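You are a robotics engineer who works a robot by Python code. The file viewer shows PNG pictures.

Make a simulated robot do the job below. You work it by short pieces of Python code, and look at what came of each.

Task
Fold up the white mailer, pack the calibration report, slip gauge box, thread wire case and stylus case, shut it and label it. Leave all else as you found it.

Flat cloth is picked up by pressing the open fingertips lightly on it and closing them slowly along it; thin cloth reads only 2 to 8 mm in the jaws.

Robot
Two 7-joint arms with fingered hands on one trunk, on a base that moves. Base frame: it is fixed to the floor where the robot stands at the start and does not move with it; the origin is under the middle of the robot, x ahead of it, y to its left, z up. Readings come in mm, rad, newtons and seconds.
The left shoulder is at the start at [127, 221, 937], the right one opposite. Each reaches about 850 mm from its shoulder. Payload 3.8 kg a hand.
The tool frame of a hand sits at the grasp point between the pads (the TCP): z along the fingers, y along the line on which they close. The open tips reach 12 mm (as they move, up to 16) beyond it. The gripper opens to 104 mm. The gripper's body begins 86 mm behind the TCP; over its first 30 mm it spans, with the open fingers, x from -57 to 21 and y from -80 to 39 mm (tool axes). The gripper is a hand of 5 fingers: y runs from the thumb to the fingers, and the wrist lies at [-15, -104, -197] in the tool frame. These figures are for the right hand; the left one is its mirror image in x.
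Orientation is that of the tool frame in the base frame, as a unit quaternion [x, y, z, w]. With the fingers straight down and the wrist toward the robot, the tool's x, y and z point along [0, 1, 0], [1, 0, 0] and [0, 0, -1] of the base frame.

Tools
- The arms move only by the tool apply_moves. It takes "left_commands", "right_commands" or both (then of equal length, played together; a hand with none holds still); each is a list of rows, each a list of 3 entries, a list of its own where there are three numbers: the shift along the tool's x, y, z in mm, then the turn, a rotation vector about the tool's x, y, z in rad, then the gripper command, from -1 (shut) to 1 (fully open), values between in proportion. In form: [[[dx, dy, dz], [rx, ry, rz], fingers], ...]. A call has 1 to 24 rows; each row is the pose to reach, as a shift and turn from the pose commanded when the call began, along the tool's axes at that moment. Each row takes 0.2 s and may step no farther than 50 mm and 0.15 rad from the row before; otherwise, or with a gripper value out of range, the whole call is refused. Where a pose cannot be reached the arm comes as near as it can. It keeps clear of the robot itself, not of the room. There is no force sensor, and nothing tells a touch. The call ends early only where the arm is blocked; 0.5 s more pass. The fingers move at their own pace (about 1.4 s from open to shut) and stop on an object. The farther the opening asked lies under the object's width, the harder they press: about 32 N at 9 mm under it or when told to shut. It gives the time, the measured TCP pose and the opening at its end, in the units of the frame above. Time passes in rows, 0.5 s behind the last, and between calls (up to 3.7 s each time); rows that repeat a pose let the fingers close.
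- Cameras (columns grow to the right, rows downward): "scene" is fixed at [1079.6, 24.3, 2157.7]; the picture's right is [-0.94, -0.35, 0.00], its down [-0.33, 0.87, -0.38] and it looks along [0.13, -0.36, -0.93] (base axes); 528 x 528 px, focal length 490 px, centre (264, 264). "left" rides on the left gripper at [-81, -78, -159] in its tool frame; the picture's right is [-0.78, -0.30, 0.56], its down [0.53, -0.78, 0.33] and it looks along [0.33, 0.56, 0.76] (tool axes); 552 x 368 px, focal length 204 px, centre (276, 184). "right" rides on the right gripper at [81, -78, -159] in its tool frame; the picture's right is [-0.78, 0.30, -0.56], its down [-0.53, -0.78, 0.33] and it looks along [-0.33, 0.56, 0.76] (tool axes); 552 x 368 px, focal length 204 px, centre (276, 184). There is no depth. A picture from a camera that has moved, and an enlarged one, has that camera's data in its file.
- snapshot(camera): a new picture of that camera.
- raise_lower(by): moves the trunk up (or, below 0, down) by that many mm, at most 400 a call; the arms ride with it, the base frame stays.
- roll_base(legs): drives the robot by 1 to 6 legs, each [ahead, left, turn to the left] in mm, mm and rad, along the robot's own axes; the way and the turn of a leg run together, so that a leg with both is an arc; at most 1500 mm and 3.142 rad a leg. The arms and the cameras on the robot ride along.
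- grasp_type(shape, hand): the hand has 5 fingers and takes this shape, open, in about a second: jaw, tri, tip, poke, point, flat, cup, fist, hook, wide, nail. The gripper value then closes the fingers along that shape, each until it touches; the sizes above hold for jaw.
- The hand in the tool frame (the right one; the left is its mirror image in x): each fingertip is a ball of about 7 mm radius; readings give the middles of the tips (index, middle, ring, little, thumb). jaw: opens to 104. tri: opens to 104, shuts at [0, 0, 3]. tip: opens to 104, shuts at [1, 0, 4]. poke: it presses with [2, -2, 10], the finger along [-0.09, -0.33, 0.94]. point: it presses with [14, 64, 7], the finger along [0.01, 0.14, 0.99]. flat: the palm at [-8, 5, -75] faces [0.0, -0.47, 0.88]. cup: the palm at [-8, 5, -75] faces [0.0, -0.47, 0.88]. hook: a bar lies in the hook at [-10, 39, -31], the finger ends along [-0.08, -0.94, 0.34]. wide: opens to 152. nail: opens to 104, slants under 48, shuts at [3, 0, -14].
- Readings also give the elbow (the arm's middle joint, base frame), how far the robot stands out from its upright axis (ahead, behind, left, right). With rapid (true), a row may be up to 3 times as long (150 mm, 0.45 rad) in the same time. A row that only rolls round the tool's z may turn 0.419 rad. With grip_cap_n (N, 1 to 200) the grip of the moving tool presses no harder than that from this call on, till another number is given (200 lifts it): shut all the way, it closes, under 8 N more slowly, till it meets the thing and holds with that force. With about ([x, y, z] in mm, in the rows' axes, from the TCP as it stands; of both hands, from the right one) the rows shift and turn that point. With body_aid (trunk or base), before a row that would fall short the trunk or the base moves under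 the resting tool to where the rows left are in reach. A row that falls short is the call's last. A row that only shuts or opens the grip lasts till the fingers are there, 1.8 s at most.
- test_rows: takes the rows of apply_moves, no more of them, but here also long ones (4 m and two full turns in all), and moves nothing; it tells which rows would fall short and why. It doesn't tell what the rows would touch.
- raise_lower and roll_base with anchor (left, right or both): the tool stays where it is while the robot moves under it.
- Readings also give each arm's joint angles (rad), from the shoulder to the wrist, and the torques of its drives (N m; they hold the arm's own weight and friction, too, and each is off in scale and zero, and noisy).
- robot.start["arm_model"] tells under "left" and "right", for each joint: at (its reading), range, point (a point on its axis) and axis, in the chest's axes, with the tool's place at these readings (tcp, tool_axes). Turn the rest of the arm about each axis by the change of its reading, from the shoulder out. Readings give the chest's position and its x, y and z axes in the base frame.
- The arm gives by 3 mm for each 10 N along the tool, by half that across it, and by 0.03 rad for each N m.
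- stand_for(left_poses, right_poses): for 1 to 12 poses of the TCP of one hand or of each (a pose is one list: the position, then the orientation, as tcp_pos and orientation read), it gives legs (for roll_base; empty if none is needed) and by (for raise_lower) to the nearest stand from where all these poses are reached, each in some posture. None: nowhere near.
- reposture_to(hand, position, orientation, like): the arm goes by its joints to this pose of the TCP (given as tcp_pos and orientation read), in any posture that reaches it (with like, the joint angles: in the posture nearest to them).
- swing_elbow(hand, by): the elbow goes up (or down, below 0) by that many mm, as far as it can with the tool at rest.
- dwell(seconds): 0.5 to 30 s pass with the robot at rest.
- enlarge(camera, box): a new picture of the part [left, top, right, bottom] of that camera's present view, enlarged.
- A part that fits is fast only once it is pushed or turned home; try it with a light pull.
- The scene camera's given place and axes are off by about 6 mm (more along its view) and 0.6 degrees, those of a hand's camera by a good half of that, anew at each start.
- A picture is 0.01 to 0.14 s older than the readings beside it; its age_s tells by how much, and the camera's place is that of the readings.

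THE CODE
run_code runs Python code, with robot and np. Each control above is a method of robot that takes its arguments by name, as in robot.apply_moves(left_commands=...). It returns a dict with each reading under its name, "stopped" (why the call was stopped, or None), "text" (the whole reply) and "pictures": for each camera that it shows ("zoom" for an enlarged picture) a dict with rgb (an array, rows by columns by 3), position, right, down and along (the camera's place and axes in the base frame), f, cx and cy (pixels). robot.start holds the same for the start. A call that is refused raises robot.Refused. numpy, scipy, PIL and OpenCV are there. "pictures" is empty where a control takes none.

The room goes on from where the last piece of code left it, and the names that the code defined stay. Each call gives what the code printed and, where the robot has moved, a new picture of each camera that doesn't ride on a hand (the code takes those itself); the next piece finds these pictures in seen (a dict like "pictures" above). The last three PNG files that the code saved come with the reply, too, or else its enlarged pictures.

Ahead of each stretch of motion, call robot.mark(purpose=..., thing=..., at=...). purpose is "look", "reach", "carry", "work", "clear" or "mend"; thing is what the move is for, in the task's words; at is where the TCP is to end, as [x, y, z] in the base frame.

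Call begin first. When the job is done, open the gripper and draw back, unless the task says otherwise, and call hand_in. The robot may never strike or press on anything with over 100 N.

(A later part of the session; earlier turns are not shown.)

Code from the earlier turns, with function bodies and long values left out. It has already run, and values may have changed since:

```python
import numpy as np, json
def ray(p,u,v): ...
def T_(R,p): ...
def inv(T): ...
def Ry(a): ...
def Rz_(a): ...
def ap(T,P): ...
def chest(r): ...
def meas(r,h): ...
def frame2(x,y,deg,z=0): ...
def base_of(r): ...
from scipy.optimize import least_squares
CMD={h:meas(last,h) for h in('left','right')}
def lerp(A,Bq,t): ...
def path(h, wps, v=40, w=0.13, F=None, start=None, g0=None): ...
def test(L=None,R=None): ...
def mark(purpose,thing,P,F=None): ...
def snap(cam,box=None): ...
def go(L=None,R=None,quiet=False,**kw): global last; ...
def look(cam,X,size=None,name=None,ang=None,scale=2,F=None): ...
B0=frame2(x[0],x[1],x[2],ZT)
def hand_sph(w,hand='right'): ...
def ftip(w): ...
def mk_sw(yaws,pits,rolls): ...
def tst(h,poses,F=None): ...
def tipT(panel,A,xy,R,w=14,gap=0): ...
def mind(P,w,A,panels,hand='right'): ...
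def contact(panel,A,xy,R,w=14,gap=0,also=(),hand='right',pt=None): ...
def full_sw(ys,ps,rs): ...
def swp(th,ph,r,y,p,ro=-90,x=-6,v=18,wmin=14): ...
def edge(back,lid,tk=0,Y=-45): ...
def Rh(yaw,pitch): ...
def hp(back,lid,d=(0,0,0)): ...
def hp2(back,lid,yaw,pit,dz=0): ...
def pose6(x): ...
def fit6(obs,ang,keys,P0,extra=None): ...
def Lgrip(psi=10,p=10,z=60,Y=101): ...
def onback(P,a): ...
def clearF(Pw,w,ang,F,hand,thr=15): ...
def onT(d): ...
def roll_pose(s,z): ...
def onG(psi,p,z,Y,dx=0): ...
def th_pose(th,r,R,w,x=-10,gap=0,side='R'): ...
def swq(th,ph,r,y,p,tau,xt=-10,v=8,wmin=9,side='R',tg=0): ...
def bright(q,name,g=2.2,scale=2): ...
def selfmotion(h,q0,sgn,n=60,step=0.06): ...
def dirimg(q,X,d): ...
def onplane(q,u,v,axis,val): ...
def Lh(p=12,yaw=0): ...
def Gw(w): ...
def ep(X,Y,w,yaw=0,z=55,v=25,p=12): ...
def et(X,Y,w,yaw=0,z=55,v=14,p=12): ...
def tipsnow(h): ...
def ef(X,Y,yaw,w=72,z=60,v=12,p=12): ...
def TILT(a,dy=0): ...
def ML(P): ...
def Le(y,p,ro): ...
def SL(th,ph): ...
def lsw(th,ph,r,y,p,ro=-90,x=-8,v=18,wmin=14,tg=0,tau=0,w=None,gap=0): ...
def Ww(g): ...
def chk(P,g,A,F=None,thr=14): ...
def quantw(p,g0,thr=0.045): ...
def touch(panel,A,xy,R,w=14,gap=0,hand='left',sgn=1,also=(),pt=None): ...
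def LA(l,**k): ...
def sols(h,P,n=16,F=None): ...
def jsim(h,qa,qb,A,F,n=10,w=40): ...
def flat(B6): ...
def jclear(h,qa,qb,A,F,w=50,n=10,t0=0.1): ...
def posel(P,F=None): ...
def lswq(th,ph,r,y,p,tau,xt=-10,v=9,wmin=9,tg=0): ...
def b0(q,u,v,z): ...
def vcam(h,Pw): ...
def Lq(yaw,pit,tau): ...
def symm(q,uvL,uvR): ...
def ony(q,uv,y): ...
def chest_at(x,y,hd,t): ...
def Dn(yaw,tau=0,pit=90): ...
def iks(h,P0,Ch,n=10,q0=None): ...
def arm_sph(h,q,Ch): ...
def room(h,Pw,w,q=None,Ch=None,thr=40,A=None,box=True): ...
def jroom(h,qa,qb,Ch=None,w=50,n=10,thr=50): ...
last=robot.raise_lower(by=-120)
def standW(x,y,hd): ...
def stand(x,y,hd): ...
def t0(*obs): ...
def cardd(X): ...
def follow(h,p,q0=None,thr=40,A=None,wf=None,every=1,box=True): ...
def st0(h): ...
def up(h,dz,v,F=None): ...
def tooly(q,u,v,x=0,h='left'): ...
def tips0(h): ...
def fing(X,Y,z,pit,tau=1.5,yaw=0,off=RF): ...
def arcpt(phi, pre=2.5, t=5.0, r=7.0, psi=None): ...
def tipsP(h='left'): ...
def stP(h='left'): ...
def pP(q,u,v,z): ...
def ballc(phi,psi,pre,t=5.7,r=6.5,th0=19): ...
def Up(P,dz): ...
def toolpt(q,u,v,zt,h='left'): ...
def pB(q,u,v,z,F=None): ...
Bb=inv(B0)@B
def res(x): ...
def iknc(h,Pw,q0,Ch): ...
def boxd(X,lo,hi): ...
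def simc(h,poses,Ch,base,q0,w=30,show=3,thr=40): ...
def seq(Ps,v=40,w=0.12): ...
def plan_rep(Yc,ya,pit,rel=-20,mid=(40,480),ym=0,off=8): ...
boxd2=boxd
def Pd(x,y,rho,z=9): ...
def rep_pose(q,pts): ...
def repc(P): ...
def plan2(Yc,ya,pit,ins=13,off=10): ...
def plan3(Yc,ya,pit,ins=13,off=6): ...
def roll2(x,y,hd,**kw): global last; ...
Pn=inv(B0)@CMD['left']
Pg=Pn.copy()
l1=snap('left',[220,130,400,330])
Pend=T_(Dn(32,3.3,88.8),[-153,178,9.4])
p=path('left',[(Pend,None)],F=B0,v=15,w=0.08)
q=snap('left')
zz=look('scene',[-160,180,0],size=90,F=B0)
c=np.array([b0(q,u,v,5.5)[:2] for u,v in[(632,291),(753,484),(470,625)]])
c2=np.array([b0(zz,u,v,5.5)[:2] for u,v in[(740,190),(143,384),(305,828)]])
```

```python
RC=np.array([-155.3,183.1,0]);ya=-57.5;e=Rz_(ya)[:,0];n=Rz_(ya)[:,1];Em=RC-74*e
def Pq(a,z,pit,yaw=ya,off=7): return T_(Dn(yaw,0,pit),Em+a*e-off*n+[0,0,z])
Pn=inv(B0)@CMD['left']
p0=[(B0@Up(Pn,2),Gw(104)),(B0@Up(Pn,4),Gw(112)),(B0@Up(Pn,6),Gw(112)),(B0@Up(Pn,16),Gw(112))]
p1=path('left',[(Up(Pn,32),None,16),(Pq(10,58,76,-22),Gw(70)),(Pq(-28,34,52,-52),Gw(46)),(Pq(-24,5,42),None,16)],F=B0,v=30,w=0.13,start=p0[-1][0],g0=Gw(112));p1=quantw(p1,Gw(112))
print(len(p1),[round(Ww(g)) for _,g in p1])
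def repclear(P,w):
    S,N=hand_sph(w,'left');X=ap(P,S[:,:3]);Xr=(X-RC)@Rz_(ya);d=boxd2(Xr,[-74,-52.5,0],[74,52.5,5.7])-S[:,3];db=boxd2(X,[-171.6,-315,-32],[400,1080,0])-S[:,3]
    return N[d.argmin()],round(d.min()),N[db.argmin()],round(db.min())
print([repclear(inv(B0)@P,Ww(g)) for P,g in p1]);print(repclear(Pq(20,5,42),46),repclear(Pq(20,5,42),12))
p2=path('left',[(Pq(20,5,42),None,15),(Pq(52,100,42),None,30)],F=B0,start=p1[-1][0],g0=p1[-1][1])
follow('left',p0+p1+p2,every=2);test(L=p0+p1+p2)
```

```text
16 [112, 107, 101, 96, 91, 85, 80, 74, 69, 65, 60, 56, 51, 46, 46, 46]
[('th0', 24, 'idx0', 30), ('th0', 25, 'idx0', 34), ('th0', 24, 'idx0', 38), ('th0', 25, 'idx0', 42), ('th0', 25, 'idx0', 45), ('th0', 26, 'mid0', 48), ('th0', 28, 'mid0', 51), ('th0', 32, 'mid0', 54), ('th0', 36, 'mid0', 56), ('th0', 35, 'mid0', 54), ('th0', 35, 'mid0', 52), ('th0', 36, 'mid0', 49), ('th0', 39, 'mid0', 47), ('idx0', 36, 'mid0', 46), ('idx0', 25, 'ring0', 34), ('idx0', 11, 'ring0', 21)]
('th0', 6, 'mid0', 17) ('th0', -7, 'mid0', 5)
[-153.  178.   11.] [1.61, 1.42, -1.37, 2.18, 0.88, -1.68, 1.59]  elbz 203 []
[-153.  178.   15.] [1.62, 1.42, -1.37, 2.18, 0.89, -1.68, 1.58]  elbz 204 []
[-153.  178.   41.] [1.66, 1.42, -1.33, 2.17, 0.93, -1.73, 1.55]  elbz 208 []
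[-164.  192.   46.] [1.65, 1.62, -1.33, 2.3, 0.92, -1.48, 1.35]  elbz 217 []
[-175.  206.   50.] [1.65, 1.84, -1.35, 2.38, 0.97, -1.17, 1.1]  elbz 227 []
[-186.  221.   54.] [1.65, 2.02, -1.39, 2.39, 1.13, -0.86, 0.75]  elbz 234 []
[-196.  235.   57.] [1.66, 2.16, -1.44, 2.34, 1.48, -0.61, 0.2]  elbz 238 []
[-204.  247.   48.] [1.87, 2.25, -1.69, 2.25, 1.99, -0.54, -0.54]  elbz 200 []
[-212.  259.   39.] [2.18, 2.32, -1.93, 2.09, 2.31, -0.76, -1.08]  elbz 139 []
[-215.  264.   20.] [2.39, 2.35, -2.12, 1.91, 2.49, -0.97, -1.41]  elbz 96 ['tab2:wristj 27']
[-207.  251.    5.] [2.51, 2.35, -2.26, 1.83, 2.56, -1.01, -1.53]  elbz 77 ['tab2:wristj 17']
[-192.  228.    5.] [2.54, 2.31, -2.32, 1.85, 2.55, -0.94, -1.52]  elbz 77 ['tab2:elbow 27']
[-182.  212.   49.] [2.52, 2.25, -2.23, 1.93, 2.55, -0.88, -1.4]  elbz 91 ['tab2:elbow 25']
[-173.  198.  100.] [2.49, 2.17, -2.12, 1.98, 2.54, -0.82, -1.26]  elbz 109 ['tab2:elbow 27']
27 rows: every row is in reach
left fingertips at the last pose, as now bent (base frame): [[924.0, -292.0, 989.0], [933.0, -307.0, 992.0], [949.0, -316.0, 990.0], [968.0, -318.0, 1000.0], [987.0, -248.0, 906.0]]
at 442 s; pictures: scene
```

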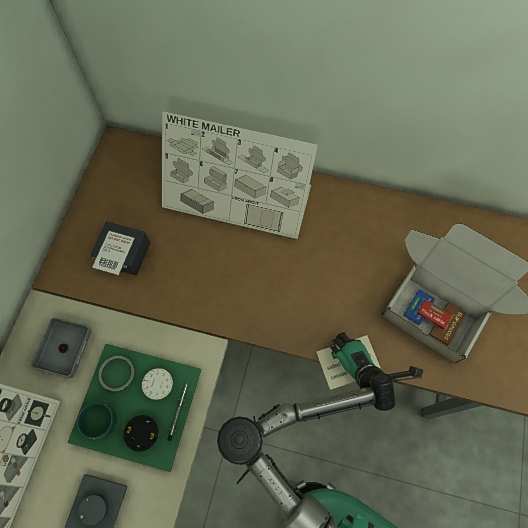

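```python
mark('clear','calibration report',Up(Pn,16),F=B0)
go(L=p0,quiet=True)
z2=look('scene',[-160,180,0],size=90,F=B0);bright(z2,'a.png',1.4)
mark('reach','calibration report',Pq(20,5,42),F=B0)
go(L=p1,quiet=True,grip_cap_n=16);st0('left')
q=snap('left');bright(q,'l.png',1.3)
zz=look('scene',[-160,180,0],size=90,F=B0);bright(zz,'c.png',1.4)
```

```text
left [-214.2  263.4    4.7] lag [-0.3  1.4 -0.3] w 46.8 q [2.505, 2.377, -2.222, 1.82, 2.557, -1.059, -1.529] elb [-640.  409.   75.]
  tips [[-207.3, 240.5, 24.3], [-192.0, 249.3, 25.2], [-179.3, 261.0, 28.4], [-171.2, 274.5, 37.0], [-222.6, 278.6, -19.8]] 
  tool [[-6.6, 29.9, 4.2], [11.0, 31.2, 4.3], [28.1, 31.5, 0.0], [42.2, 33.3, -10.9], [1.0, -29.8, 3.3]]
at 447 s; pictures: scene, a.png, l.png, c.png
```

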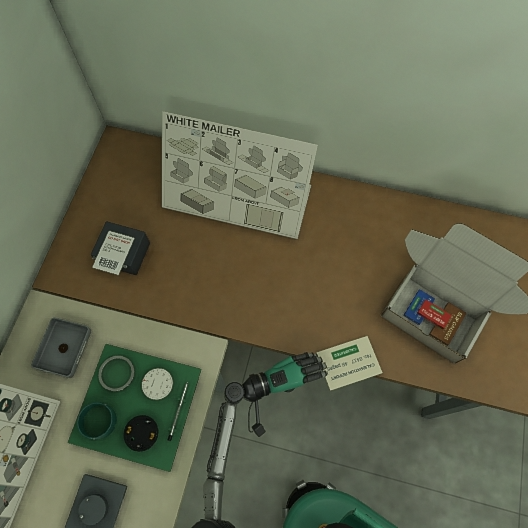

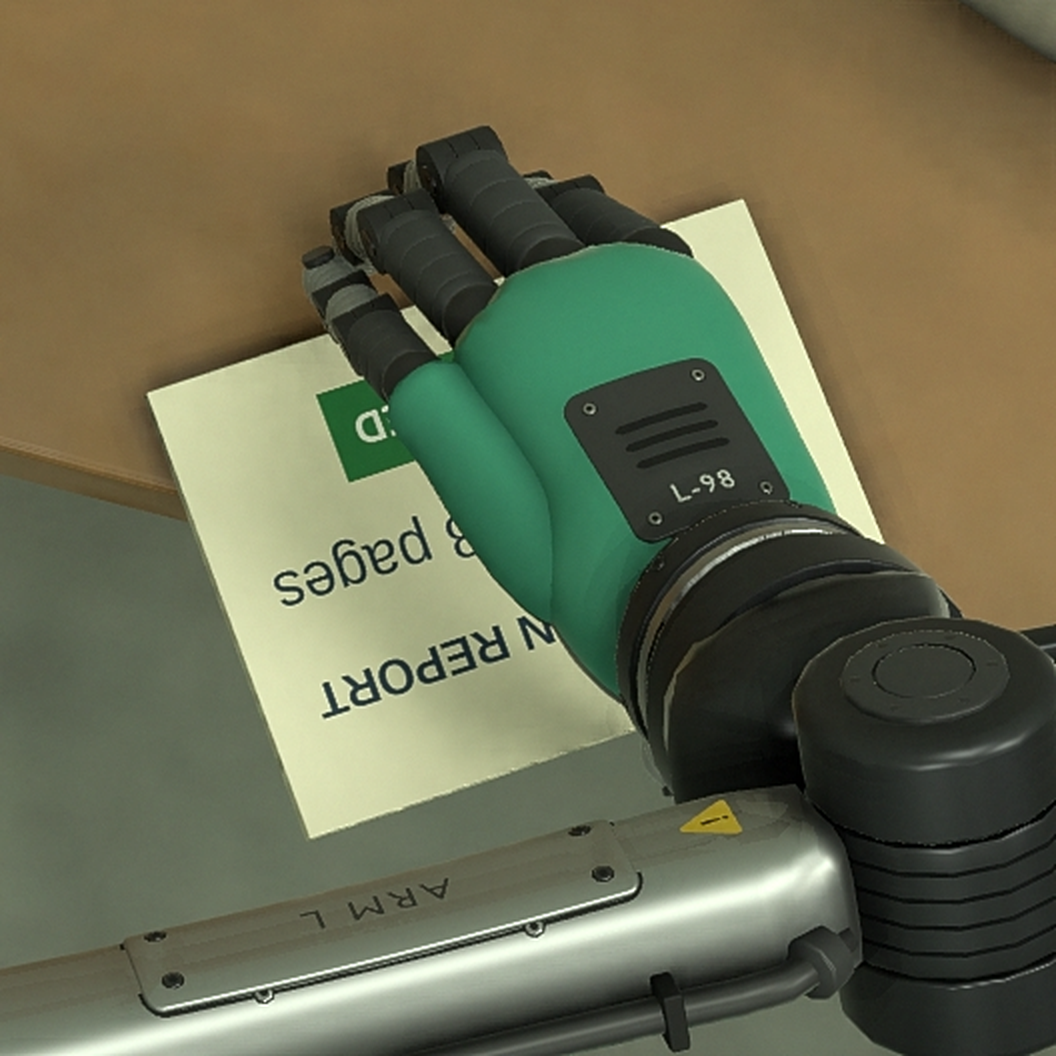

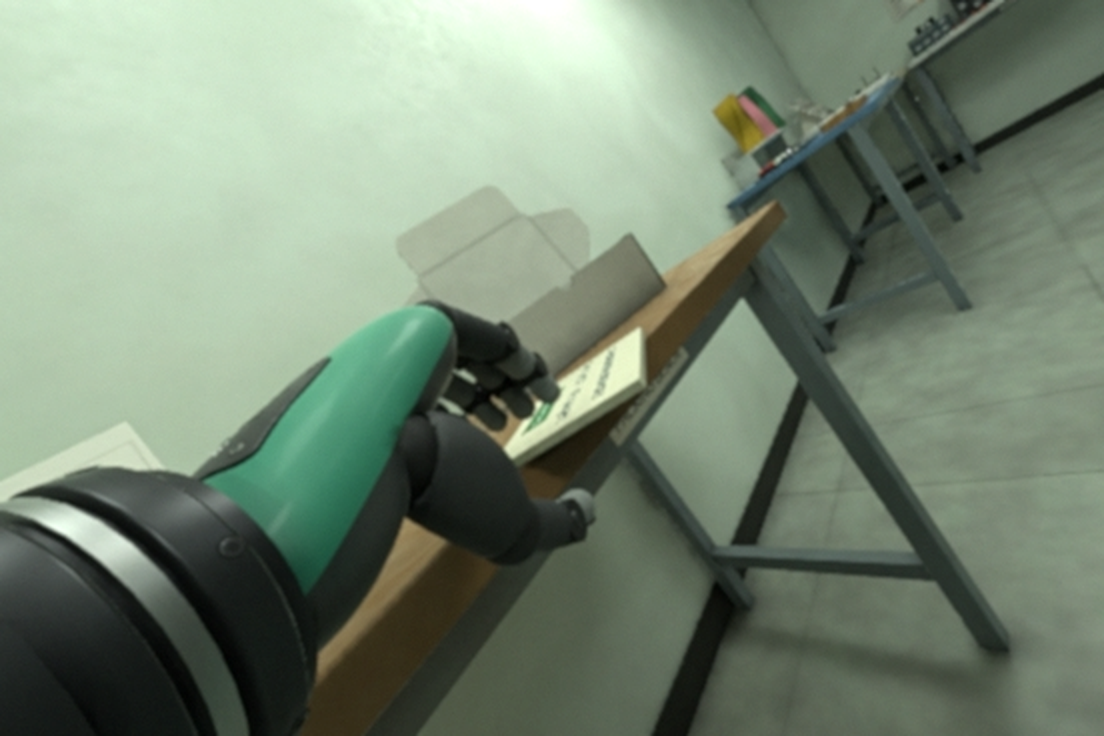

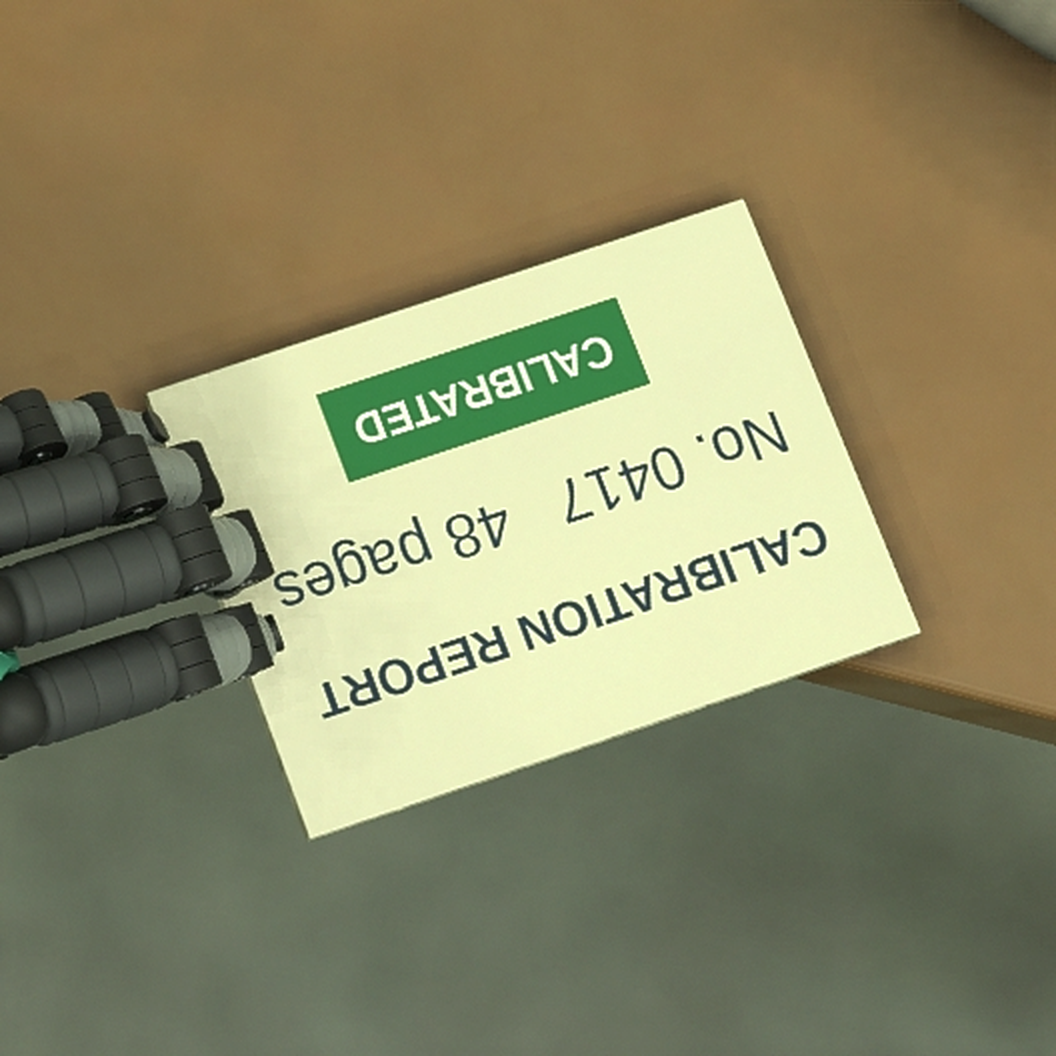

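```python
Pp=Pq(21,6.5,42,off=8)
p=path('left',[(Pp,None,15)],F=B0)
go(L=p+[(B0@Pp,Gw(24)),(B0@Pp,-1.0),(B0@Pp,-1.0)],quiet=True,grip_cap_n=16);st0('left')
l1=snap('left',[200,110,420,330]);bright(l1,'b.png',1.6)
zz=look('scene',[-160,180,0],size=90,F=B0);bright(zz,'c.png',1.4)
```

```text
left [-190.4  225.5    6.8] lag [0.1 2.  0.3] w 12.0 q [2.559, 2.318, -2.316, 1.866, 2.543, -0.932, -1.513] elb [-626.  412.   71.]
  tips [[-191.7, 215.2, 9.7], [-176.3, 223.7, 11.5], [-165.5, 237.3, 11.6], [-158.4, 253.3, 18.9], [-195.6, 234.6, -8.8]] 
  tool [[-6.6, 7.5, 4.0], [10.9, 9.5, 3.8], [27.4, 5.8, -0.4], [42.1, 4.9, -12.4], [0.5, -18.6, 2.5]]
at 451 s; pictures: scene, b.png, c.png
```

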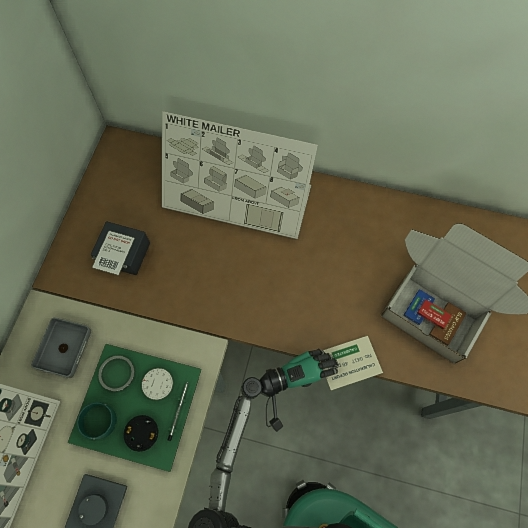

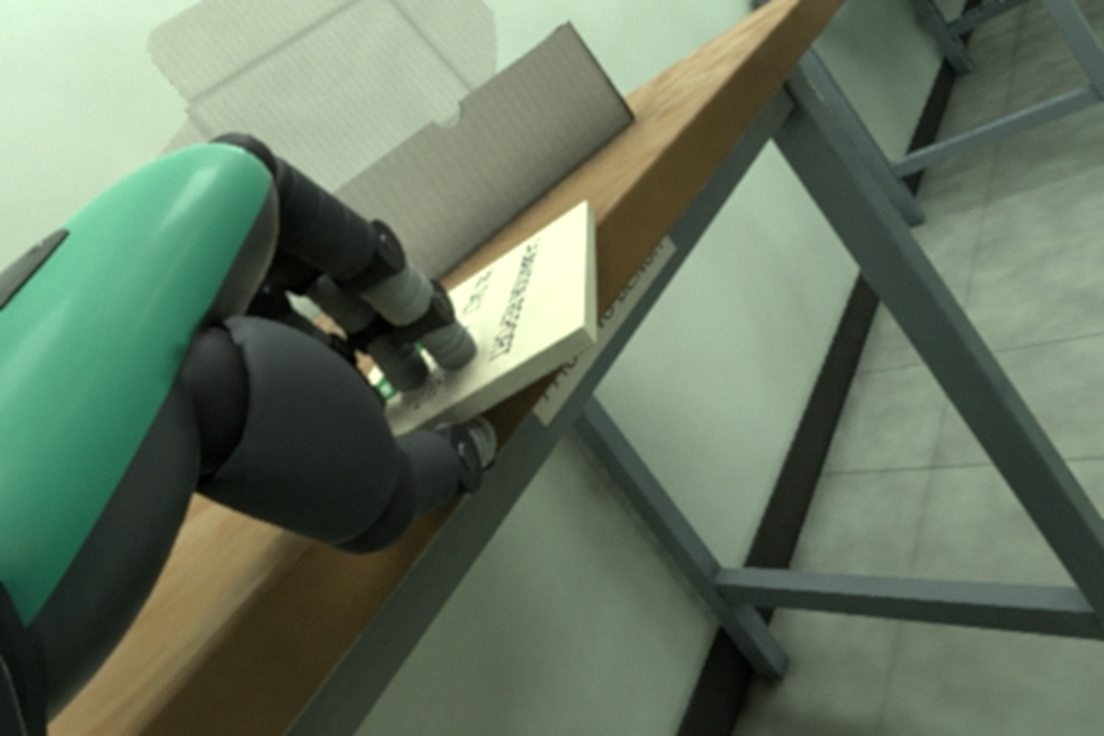

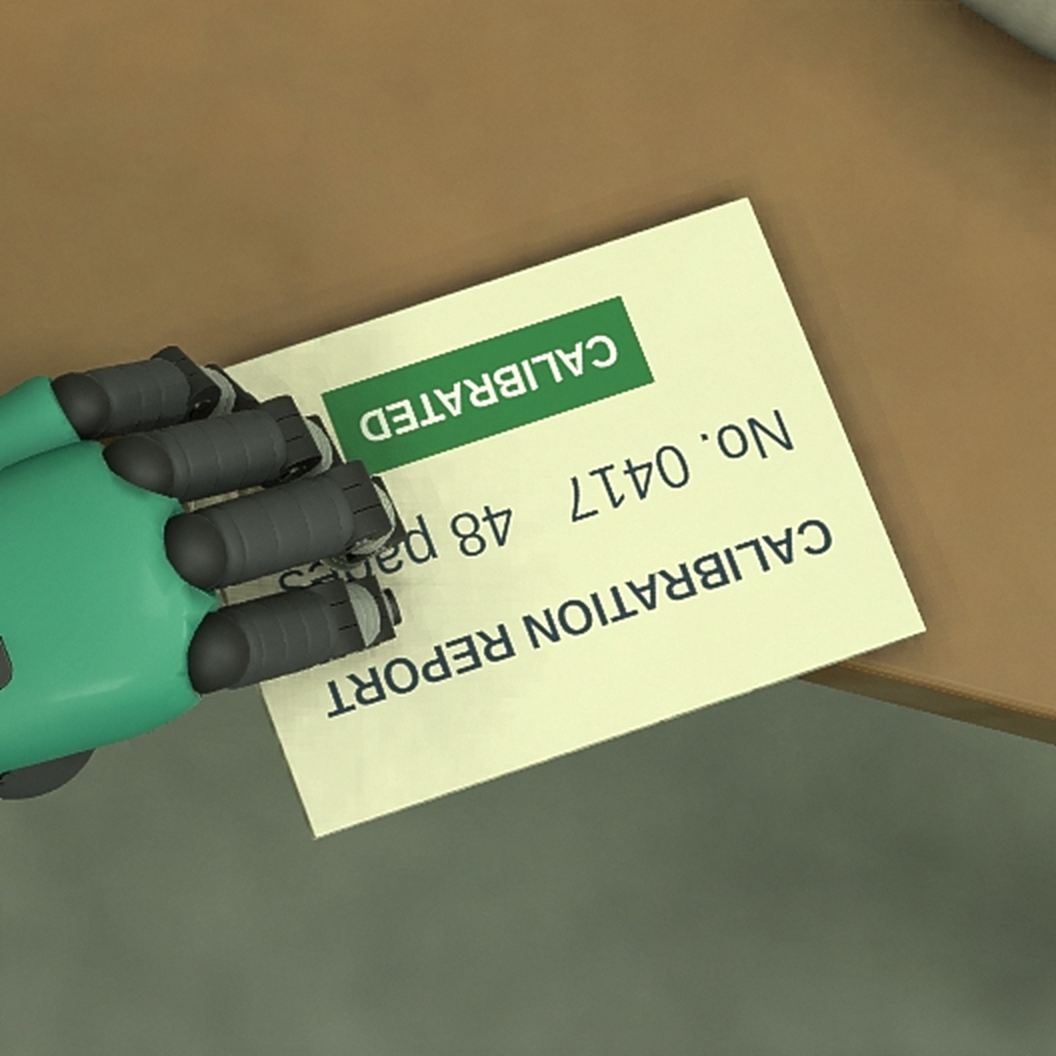

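```python
a=snap('left',[255,200,347,261]);bright(a,'a.png',2.2)
print(ap(inv(B0)@CMD['left'],tipsnow('left')).round(1),last['left_joint torques'])
```

```text
[[-191.5  213.7   10. ]
 [-176.4  222.1   12. ]
 [-165.8  236.    11. ]
 [-158.   252.2   19. ]
 [-196.3  233.4   -9. ]] [0.58, -7.3, 6.38, 1.31, 0.45, -0.3, 0.04]
at 451 s; pictures: scene, a.png
```

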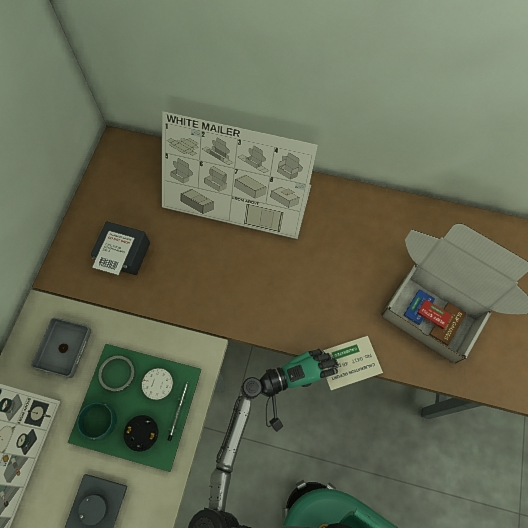

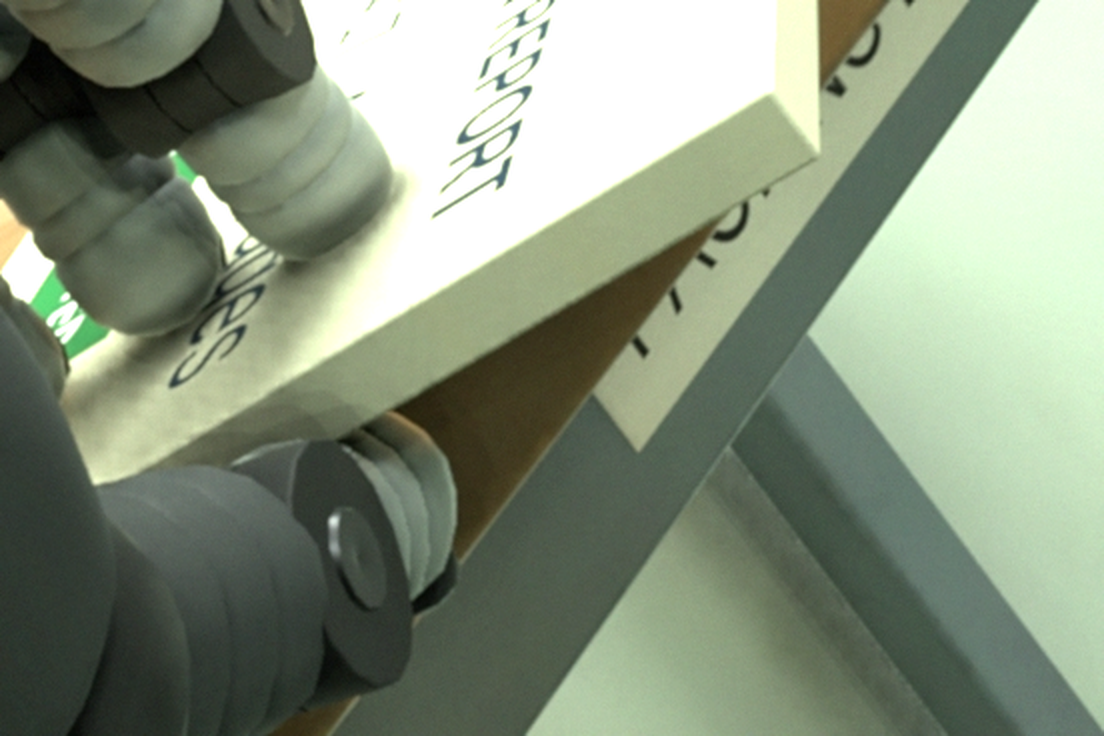

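```python
def Parc(phi): 
    f=np.radians(phi);return Pq(21+133*(1-np.cos(f))+phi/15,6.5+133*np.sin(f),42,off=8)
mark('carry','calibration report',Parc(42),F=B0)
go(L=[(B0@Parc(f),-1.0) for f in (3,7,12,17,22,27,31)],quiet=True,grip_cap_n=18);st0('left')
print(tipsnow('left').round(1))
l1=snap('left',[200,110,420,330]);bright(l1,'b.png',1.6)
```

```text
left [-180.1  206.5   76.2] lag [-0.9  0.8  1.2] w 2.4 q [2.505, 2.227, -2.164, 1.962, 2.532, -0.855, -1.316] elb [-610.  427.   96.]
  tips [[-187.4, 197.2, 74.9], [-170.0, 209.3, 77.2], [-156.5, 219.6, 79.6], [-148.7, 235.8, 86.1], [-185.1, 211.3, 66.1]] 
  tool [[-11.2, 1.6, 3.7], [10.0, 2.8, 1.7], [26.9, 3.7, -0.9], [42.3, 2.3, -12.2], [-1.6, -12.0, 1.7]]
[[-10.    0.4   3.4]
 [ 10.6   2.5   1.3]
 [ 28.1   2.3  -1.9]
 [ 42.8   1.7 -13.1]
 [ -0.4 -12.5   1.1]]
at 453 s; pictures: scene, b.png
```

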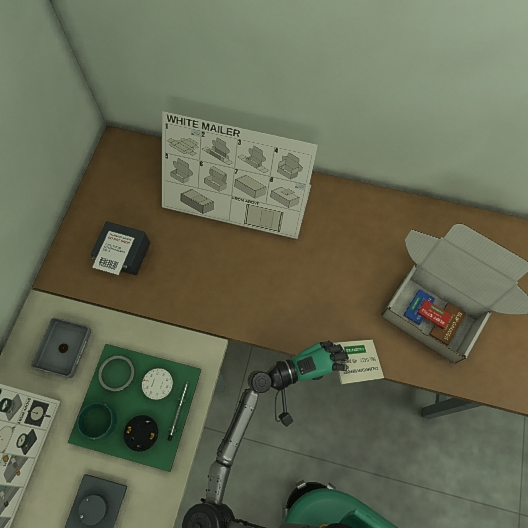

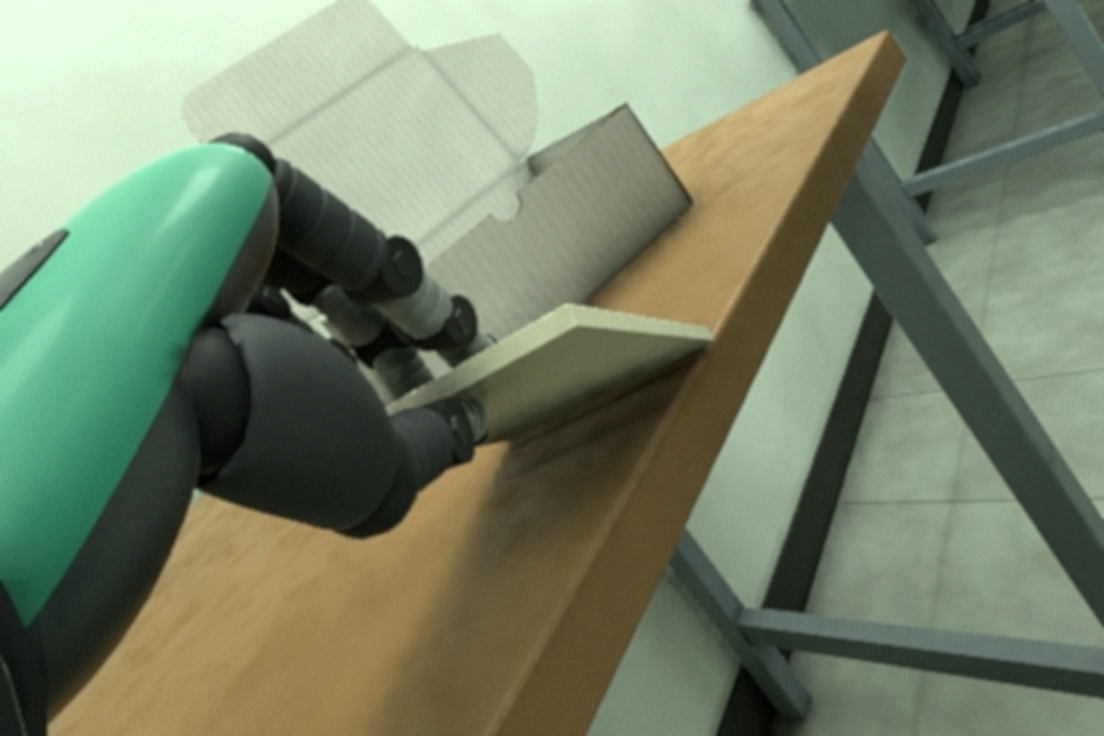

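```python
zz=look('scene',[-160,160,30],size=80,F=B0);bright(zz,'c.png',1.4)
a=snap('left',[260,180,352,241]);bright(a,'a.png',1.8)
```

```text
at 453 s; pictures: c.png, a.png
```

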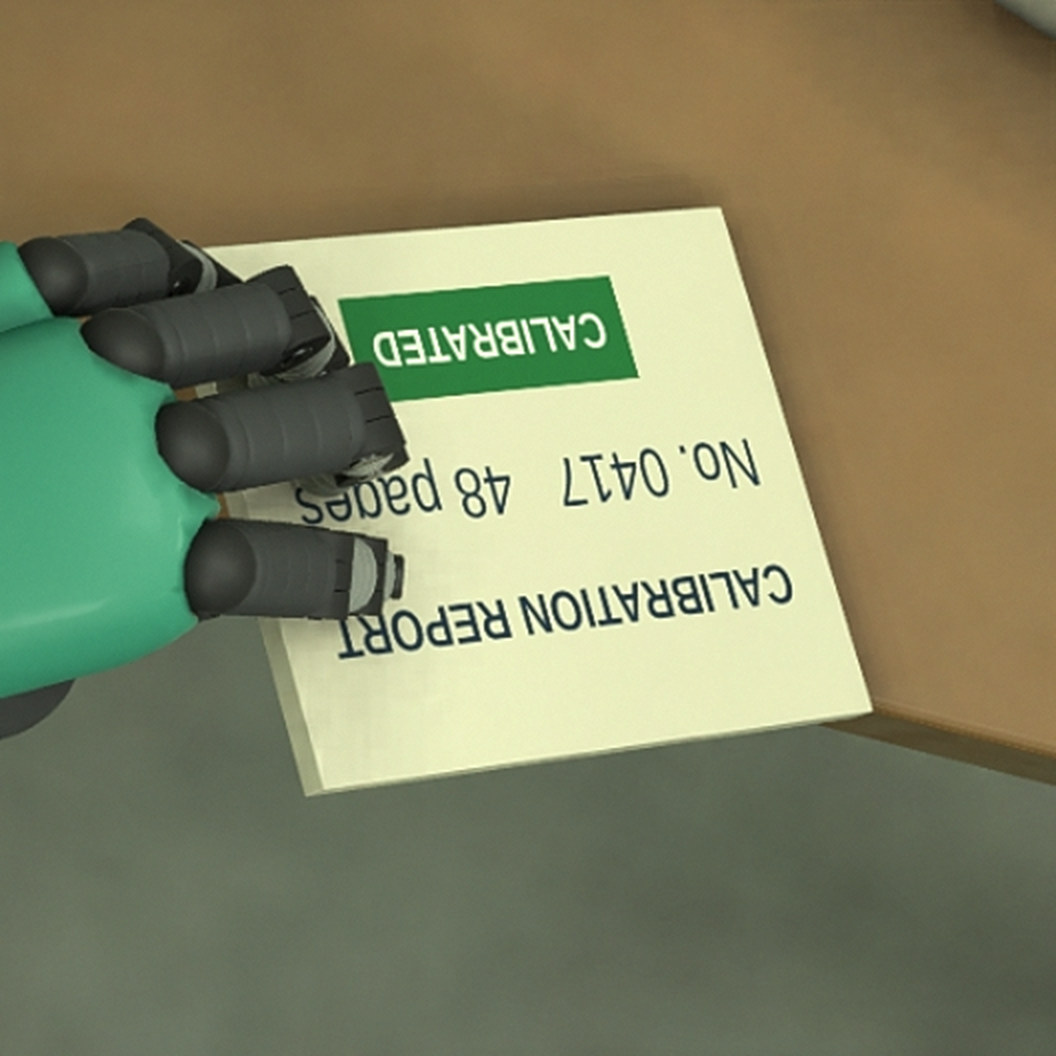

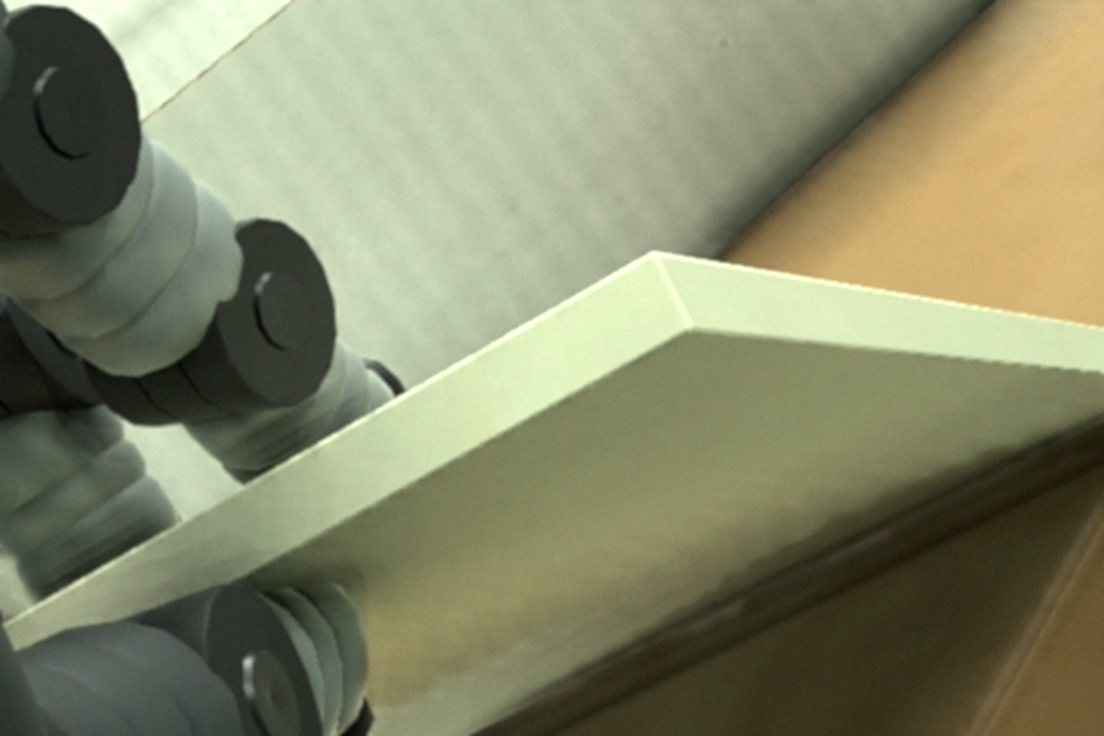

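```python
def fitrep(obs,T0):
    # report frame: x along length (0 = pinched end), y across (left +), z up (0 = underside)
    def res(x):
        T=T0@pose6(x);R=[]
        for p_,X,u,v in obs:
            o,d=ray(p_,u/2,v/2);R.append(np.cross(ap(T,X)-o,d))
        return np.concatenate(R)
    r=least_squares(res,np.zeros(6));T=T0@pose6(r.x);print('res',np.linalg.norm(r.fun.reshape(-1,3),axis=1).round(1));return T
def showrep(T):
    Tt=inv(meas(last,'left'))@T;print('tool: origin',Tt[:3,3].round(1),'x',Tt[:3,0].round(3),'y',Tt[:3,1].round(3),'z',Tt[:3,2].round(3))
    print('tips in report',ap(inv(Tt),last['left_fingertips']).round(1).tolist())
    print('corners B0',ap(inv(B0)@T,[[0,-52.5,0],[0,52.5,0],[148,52.5,0],[148,-52.5,0]]).round(1).tolist());return Tt
T0=B0@T_(Rz_(-62)@Ry(31),[-190,222,80])
obs=[(zz,[148,52.5,5.7],721,207),(zz,[148,-52.5,5.7],873,710),(zz,[0,-52.5,5.7],324,789),(zz,[0,-52.5,0],304,796),(a,[0,-52.5,5.7],654,251),(a,[0,-52.5,0],692,329),(l1,[148,-52.5,0],712,343),(l1,[148,52.5,0],507,441)]
TR=fitrep(obs,T0);Tt=showrep(TR)
```

```text
res [1.  0.5 0.2 0.3 0.2 0.2 0.6 0.9]
tool: origin [  5.5 -10.7 -13.5] x [-0.09  0.18  0.98] y [0.99 0.08 0.07] z [-0.06  0.98 -0.19]
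tips in report [[20.5, -14.4, 9.9], [17.0, 6.7, 10.2], [13.2, 23.4, 10.5], [0.5, 37.7, 10.2], [15.3, -6.0, -3.6]]
corners B0 [[-231.7, 200.3, 76.6], [-138.0, 247.6, 77.8], [-80.2, 135.1, 1.0], [-173.9, 87.8, -0.2]]
at 453 s; pictures: none, as the robot has not moved
```

```python
Pu=Up(Parc(44),30)
go(L=[(B0@Parc(f),-1.0) for f in (36,41)]+path('left',[(Pu,None,14)],F=B0,start=B0@Parc(41)),quiet=True,grip_cap_n=20);st0('left')
l1=snap('left',[200,110,420,330]);bright(l1,'b.png',1.6)
zz=look('scene',[-150,150,70],size=80,F=B0);bright(zz,'c.png',1.4)
```

```text
left [-169.   191.9  127.8] lag [-0.1  2.3 -1.1] w 2.0 q [2.482, 2.136, -2.053, 2.0, 2.517, -0.803, -1.164] elb [-591.  434.  121.]
  tips [[-172.0, 184.4, 128.5], [-158.9, 194.7, 128.8], [-146.3, 206.8, 130.3], [-140.9, 222.2, 136.2], [-171.9, 195.8, 119.3]] 
  tool [[-6.5, 3.7, 3.0], [10.0, 2.8, 1.7], [27.2, 1.7, -1.8], [40.1, -0.7, -13.2], [-0.3, -9.6, 2.1]]
at 454 s; pictures: scene, b.png, c.png
```

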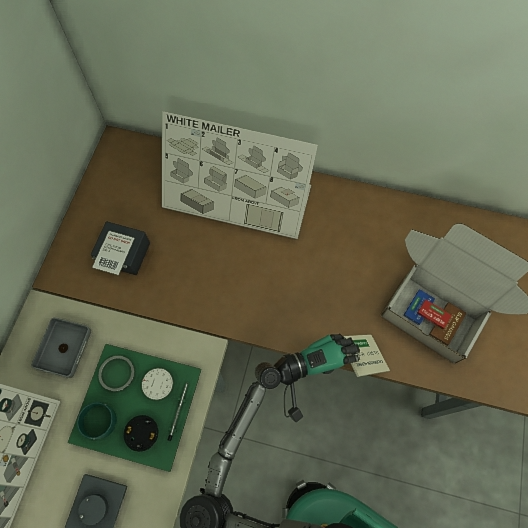

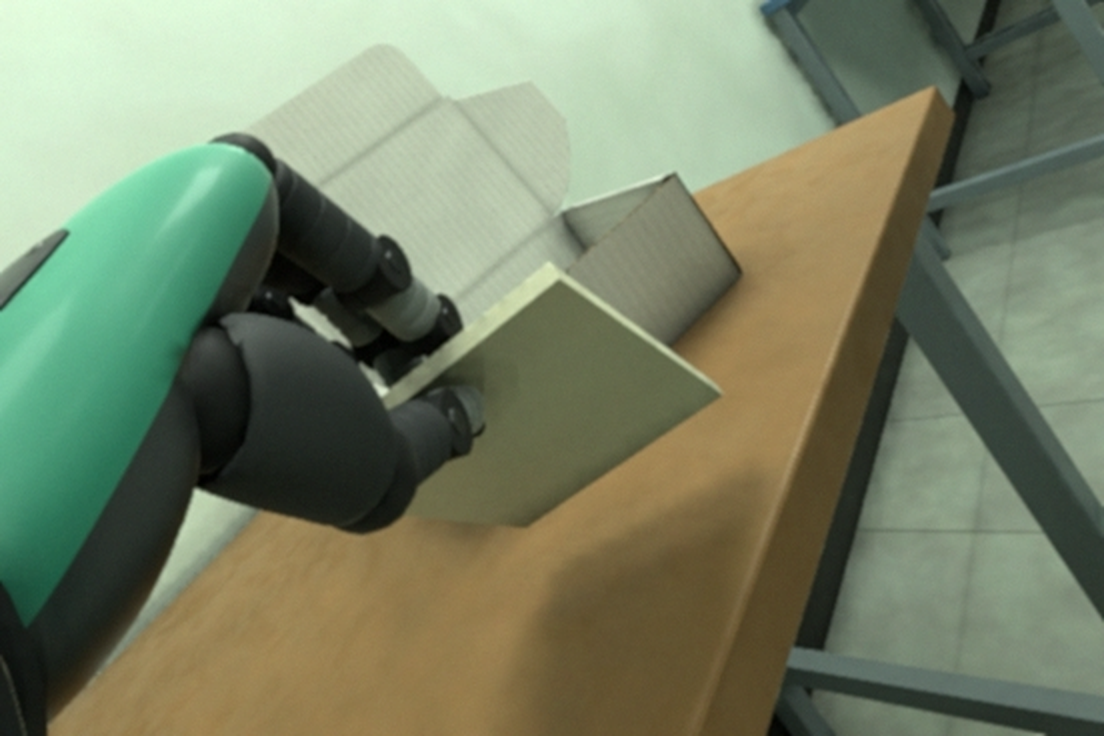

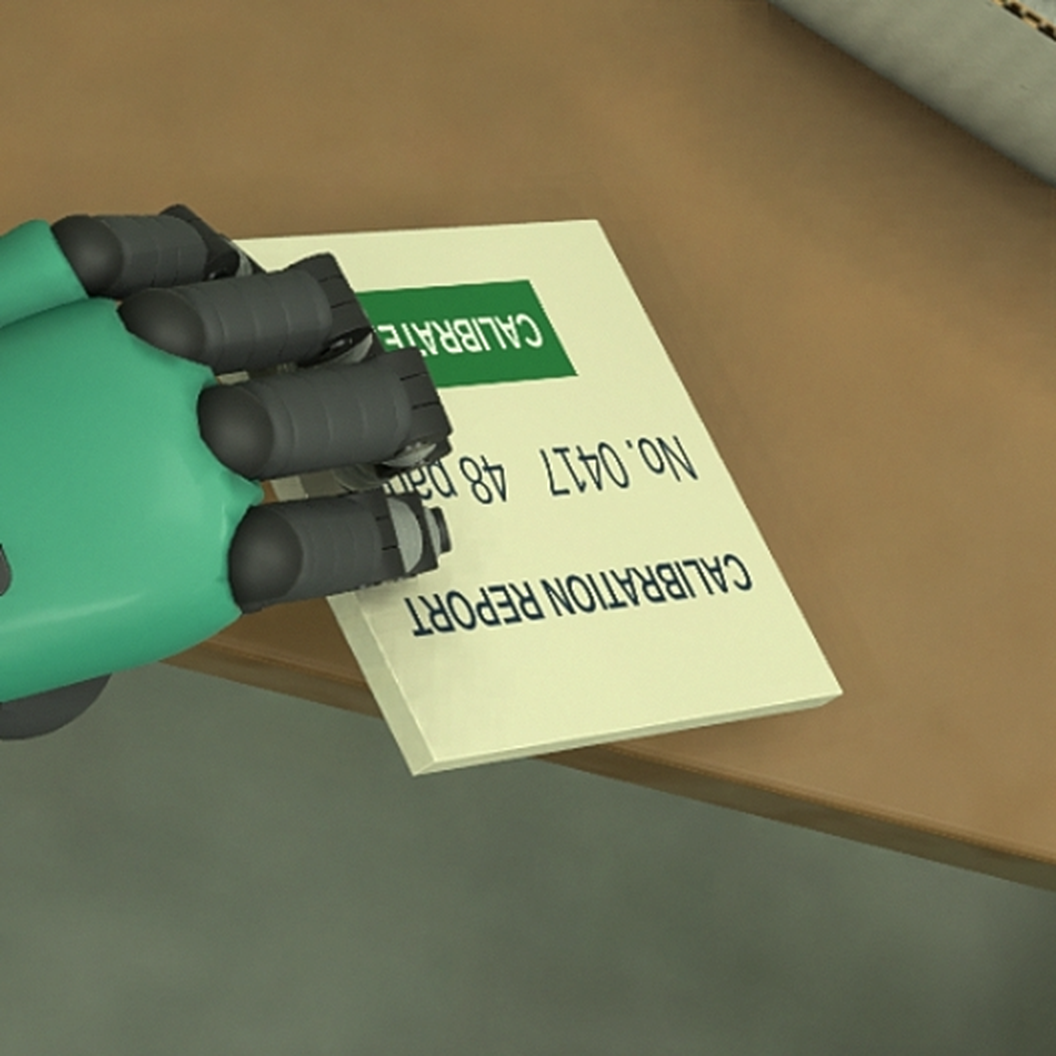

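```python
obs=[(zz,[148,52.5,5.7],597,220),(zz,[148,-52.5,5.7],843,692),(zz,[0,-52.5,5.7],436,763),(zz,[0,-52.5,0],414,775),(l1,[0,-52.5,5.7],549,263),(l1,[0,-52.5,0],560,278),(l1,[148,-52.5,0],719,397),(l1,[148,52.5,0],527,526)]
TR=fitrep(obs,meas(last,'left')@Tt);Tt=showrep(TR)
print((inv(B0)@TR)[:3,:3].round(3))
```

```text
res [0.2 0.2 0.5 0.1 0.1 0.4 1.5 1.3]
tool: origin [  3.2  -5.3 -12.1] x [-0.02 -0.04  1.  ] y [ 0.99 -0.11  0.01] z [0.1  0.99 0.04]
tips in report [[14.9, -10.3, 8.6], [13.4, 6.2, 9.4], [9.6, 23.3, 9.9], [-2.0, 36.2, 8.4], [14.5, -2.8, -4.0]]
corners B0 [[-215.4, 173.3, 136.6], [-131.0, 235.0, 127.4], [-76.1, 144.5, 24.0], [-160.5, 82.8, 33.2]]
[[ 0.37  0.8   0.46]
 [-0.61  0.59 -0.53]
 [-0.7  -0.09  0.71]]
at 454 s; pictures: none, as the robot has not moved
```

```python
tb=ap(Bb,[-640,0,0]);hd=np.degrees(np.arctan2(Bb[1,0],Bb[0,0]));print(tb,hd)
Mb=inv(B0)@base_of(last);Mt=frame2(tb[0],tb[1],hd,-850)
def Prep(T,Tt_=None): return T@inv(Tt if Tt_ is None else Tt_)   # hand pose for report pose T
def RepB(X,Yfar,zfar,phi,yaw=-90):
    R=Rz_(yaw)@Ry(phi);return T_(R,np.array([X,Yfar,zfar])-R@[148,0,0])
Ph=Bb@Prep(RepB(7,-62,112,46));print(Ph[:3,3],(inv(Bb)@Ph)[:3,3])
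Prel=Mb@inv(Mt)@Ph;print(Prel[:3,3])
Pn=inv(B0)@CMD['left']
Pm=lerp(Pn,Prel,0.35);Pm[2,3]=205
p=path('left',[(Pm,None),(Prel,None)],F=B0,v=34,w=0.11)
qe=follow('left',p,every=2);test(L=p)
simc('left',seq([Ph,Bb@Prep(RepB(7,-74,22,46)),Bb@T_(Dn(-90,0,76),[5,45,66])]),chest_at(tb[0],tb[1],hd,100),(tb[0],tb[1],hd),qe,w=10,show=2)
```

```text
[-576.06  215.      0.  ] -20.726139141894066
[ 35.89  13.99 213.64] [  3.48  28.57 213.64]
[-119.53 -217.14  213.64]
[-165.  161.  144.] [2.51, 2.05, -2.08, 2.0, 2.55, -0.79, -1.15]  elbz 129 ['tab2:elbow 35']
[-158.  103.  175.] [2.59, 1.85, -2.16, 1.96, 2.65, -0.77, -1.17]  elbz 160 []
[-151.   45.  205.] [2.71, 1.6, -2.31, 1.88, 2.86, -0.76, -1.28] ERR0.008 elbz 210 []
[-143.  -21.  207.] [1.68, 1.35, -1.27, 1.74, 2.84, -0.81, -1.29]  elbz 208 []
[-135.  -86.  209.] [1.72, 1.09, -1.28, 1.55, 2.8, -0.91, -1.3]  elbz 204 []
[-127. -152.  212.] [1.76, 0.8, -1.3, 1.27, 2.78, -1.06, -1.34]  elbz 206 []
[-120. -217.  214.] [1.82, 0.46, -1.31, 0.84, 2.78, -1.29, -1.42]  elbz 218 []
13 rows: left hand would fall short: row 6, 7, 8, 9, 10, 11, 12, 13 (row 6: joint 1, 3, 5 at its end (1 is at the shoulder); short by 31.0 mm and 0.07 rad; another posture of the arm reaches the last pose; with body_aid the robot looks for a place from which the rows are in reach)
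left fingertips at the last pose, as now bent (base frame): [[549.0, -365.0, 1064.0], [546.0, -381.0, 1066.0], [544.0, -398.0, 1069.0], [550.0, -413.0, 1077.0], [558.0, -374.0, 1056.0]]
[ 36.  14. 214.] [1.84, 0.51, -1.3, 0.92, 2.78, -1.27, -1.39]  elb [-121.  405.  211.] wr [133. 206. 276.] trunk 192 []
[ 33.   5. 144.] [1.72, 0.52, -1.31, 0.96, 2.77, -1.22, -1.51]  elb [-122.  407.  179.] wr [130. 197. 206.] trunk 192 ['wingL:palm 35']
[ 35.  10. 108.] [1.75, 0.53, -1.39, 0.99, 2.69, -1.19, -1.45]  elb [-122.  410.  184.] wr [125. 192. 201.] trunk 193 ['lid:lit0 30', 'wingL:palm 32']
[39. 19. 87.] [1.84, 0.52, -1.51, 1.01, 2.56, -1.18, -1.33]  elb [-121.  408.  204.] wr [118. 181. 220.] trunk 193 ['back:lit0 26', 'lid:lit0 23', 'wingL:palm 33', 'sideL:th2 35', 'inL:th1 29']
[43. 29. 66.] [1.92, 0.49, -1.62, 1.01, 2.45, -1.19, -1.21]  elb [-121.  397.  223.] wr [110. 163. 232.] trunk 188 ['back:lit0 17', 'lid:lit0 17', 'wingL:palm 30', 'sideL:th2 25', 'inL:th1 17']
at 454 s; pictures: scene
```

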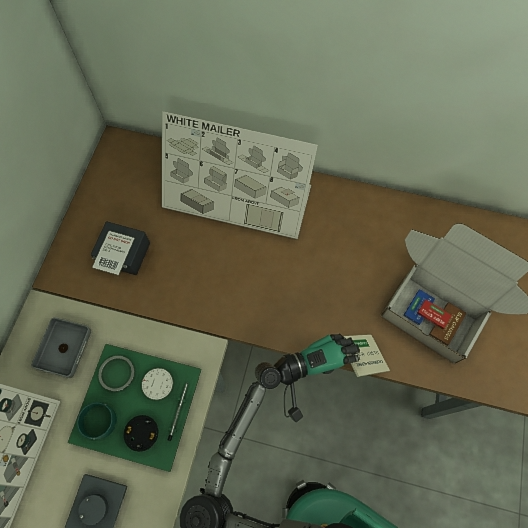

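```python
for pit,zz_,xy,yw in [(65,225,(-160,190),-65),(60,215,(-150,200),-70),(72,230,(-150,180),-70),(60,220,(-120,200),-75)]:
    Ph=Bb@Prep(RepB(7,-55,110,58));Prel=Mb@inv(Mt)@Ph
    Pm=T_(Dn(yw,4,pit),[*xy,zz_])
    p=path('left',[(Pm,None),(Prel,None)],F=B0,v=34,w=0.11)
    print(pit,zz_,xy,len(p),tst('left',p,F=np.eye(4)))
    q_,r=simc('left',[inv(B0)@P for P,g in p],chest(last),(-736,-31,-19.4),last['left_joint angles'],show=0);print(r,q_.round(2))
```

```text
65 225 (-160, 190) 17 every row is in reach
{'err': np.float64(0.0), 'margin': np.float64(0.02), 'dq': np.float64(0.25), 'trunk': 164} [ 2.03  0.36 -1.59  0.74  2.84 -1.33 -1.36]
60 215 (-150, 200) 17 every row is in reach
{'err': np.float64(0.0), 'margin': np.float64(0.0), 'dq': np.float64(0.23), 'trunk': 164} [ 2.04  0.36 -1.61  0.74  2.86 -1.32 -1.37]
72 230 (-150, 180) 18 every row is in reach
{'err': np.float64(0.0), 'margin': np.float64(0.05), 'dq': np.float64(0.23), 'trunk': 164} [ 2.02  0.36 -1.56  0.74  2.81 -1.33 -1.35]
60 220 (-120, 200) 17 every row is in reach
{'err': np.float64(0.0), 'margin': np.float64(0.0), 'dq': np.float64(0.21), 'trunk': 164} [ 2.04  0.36 -1.61  0.74  2.86 -1.32 -1.37]
at 454 s; pictures: scene
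```

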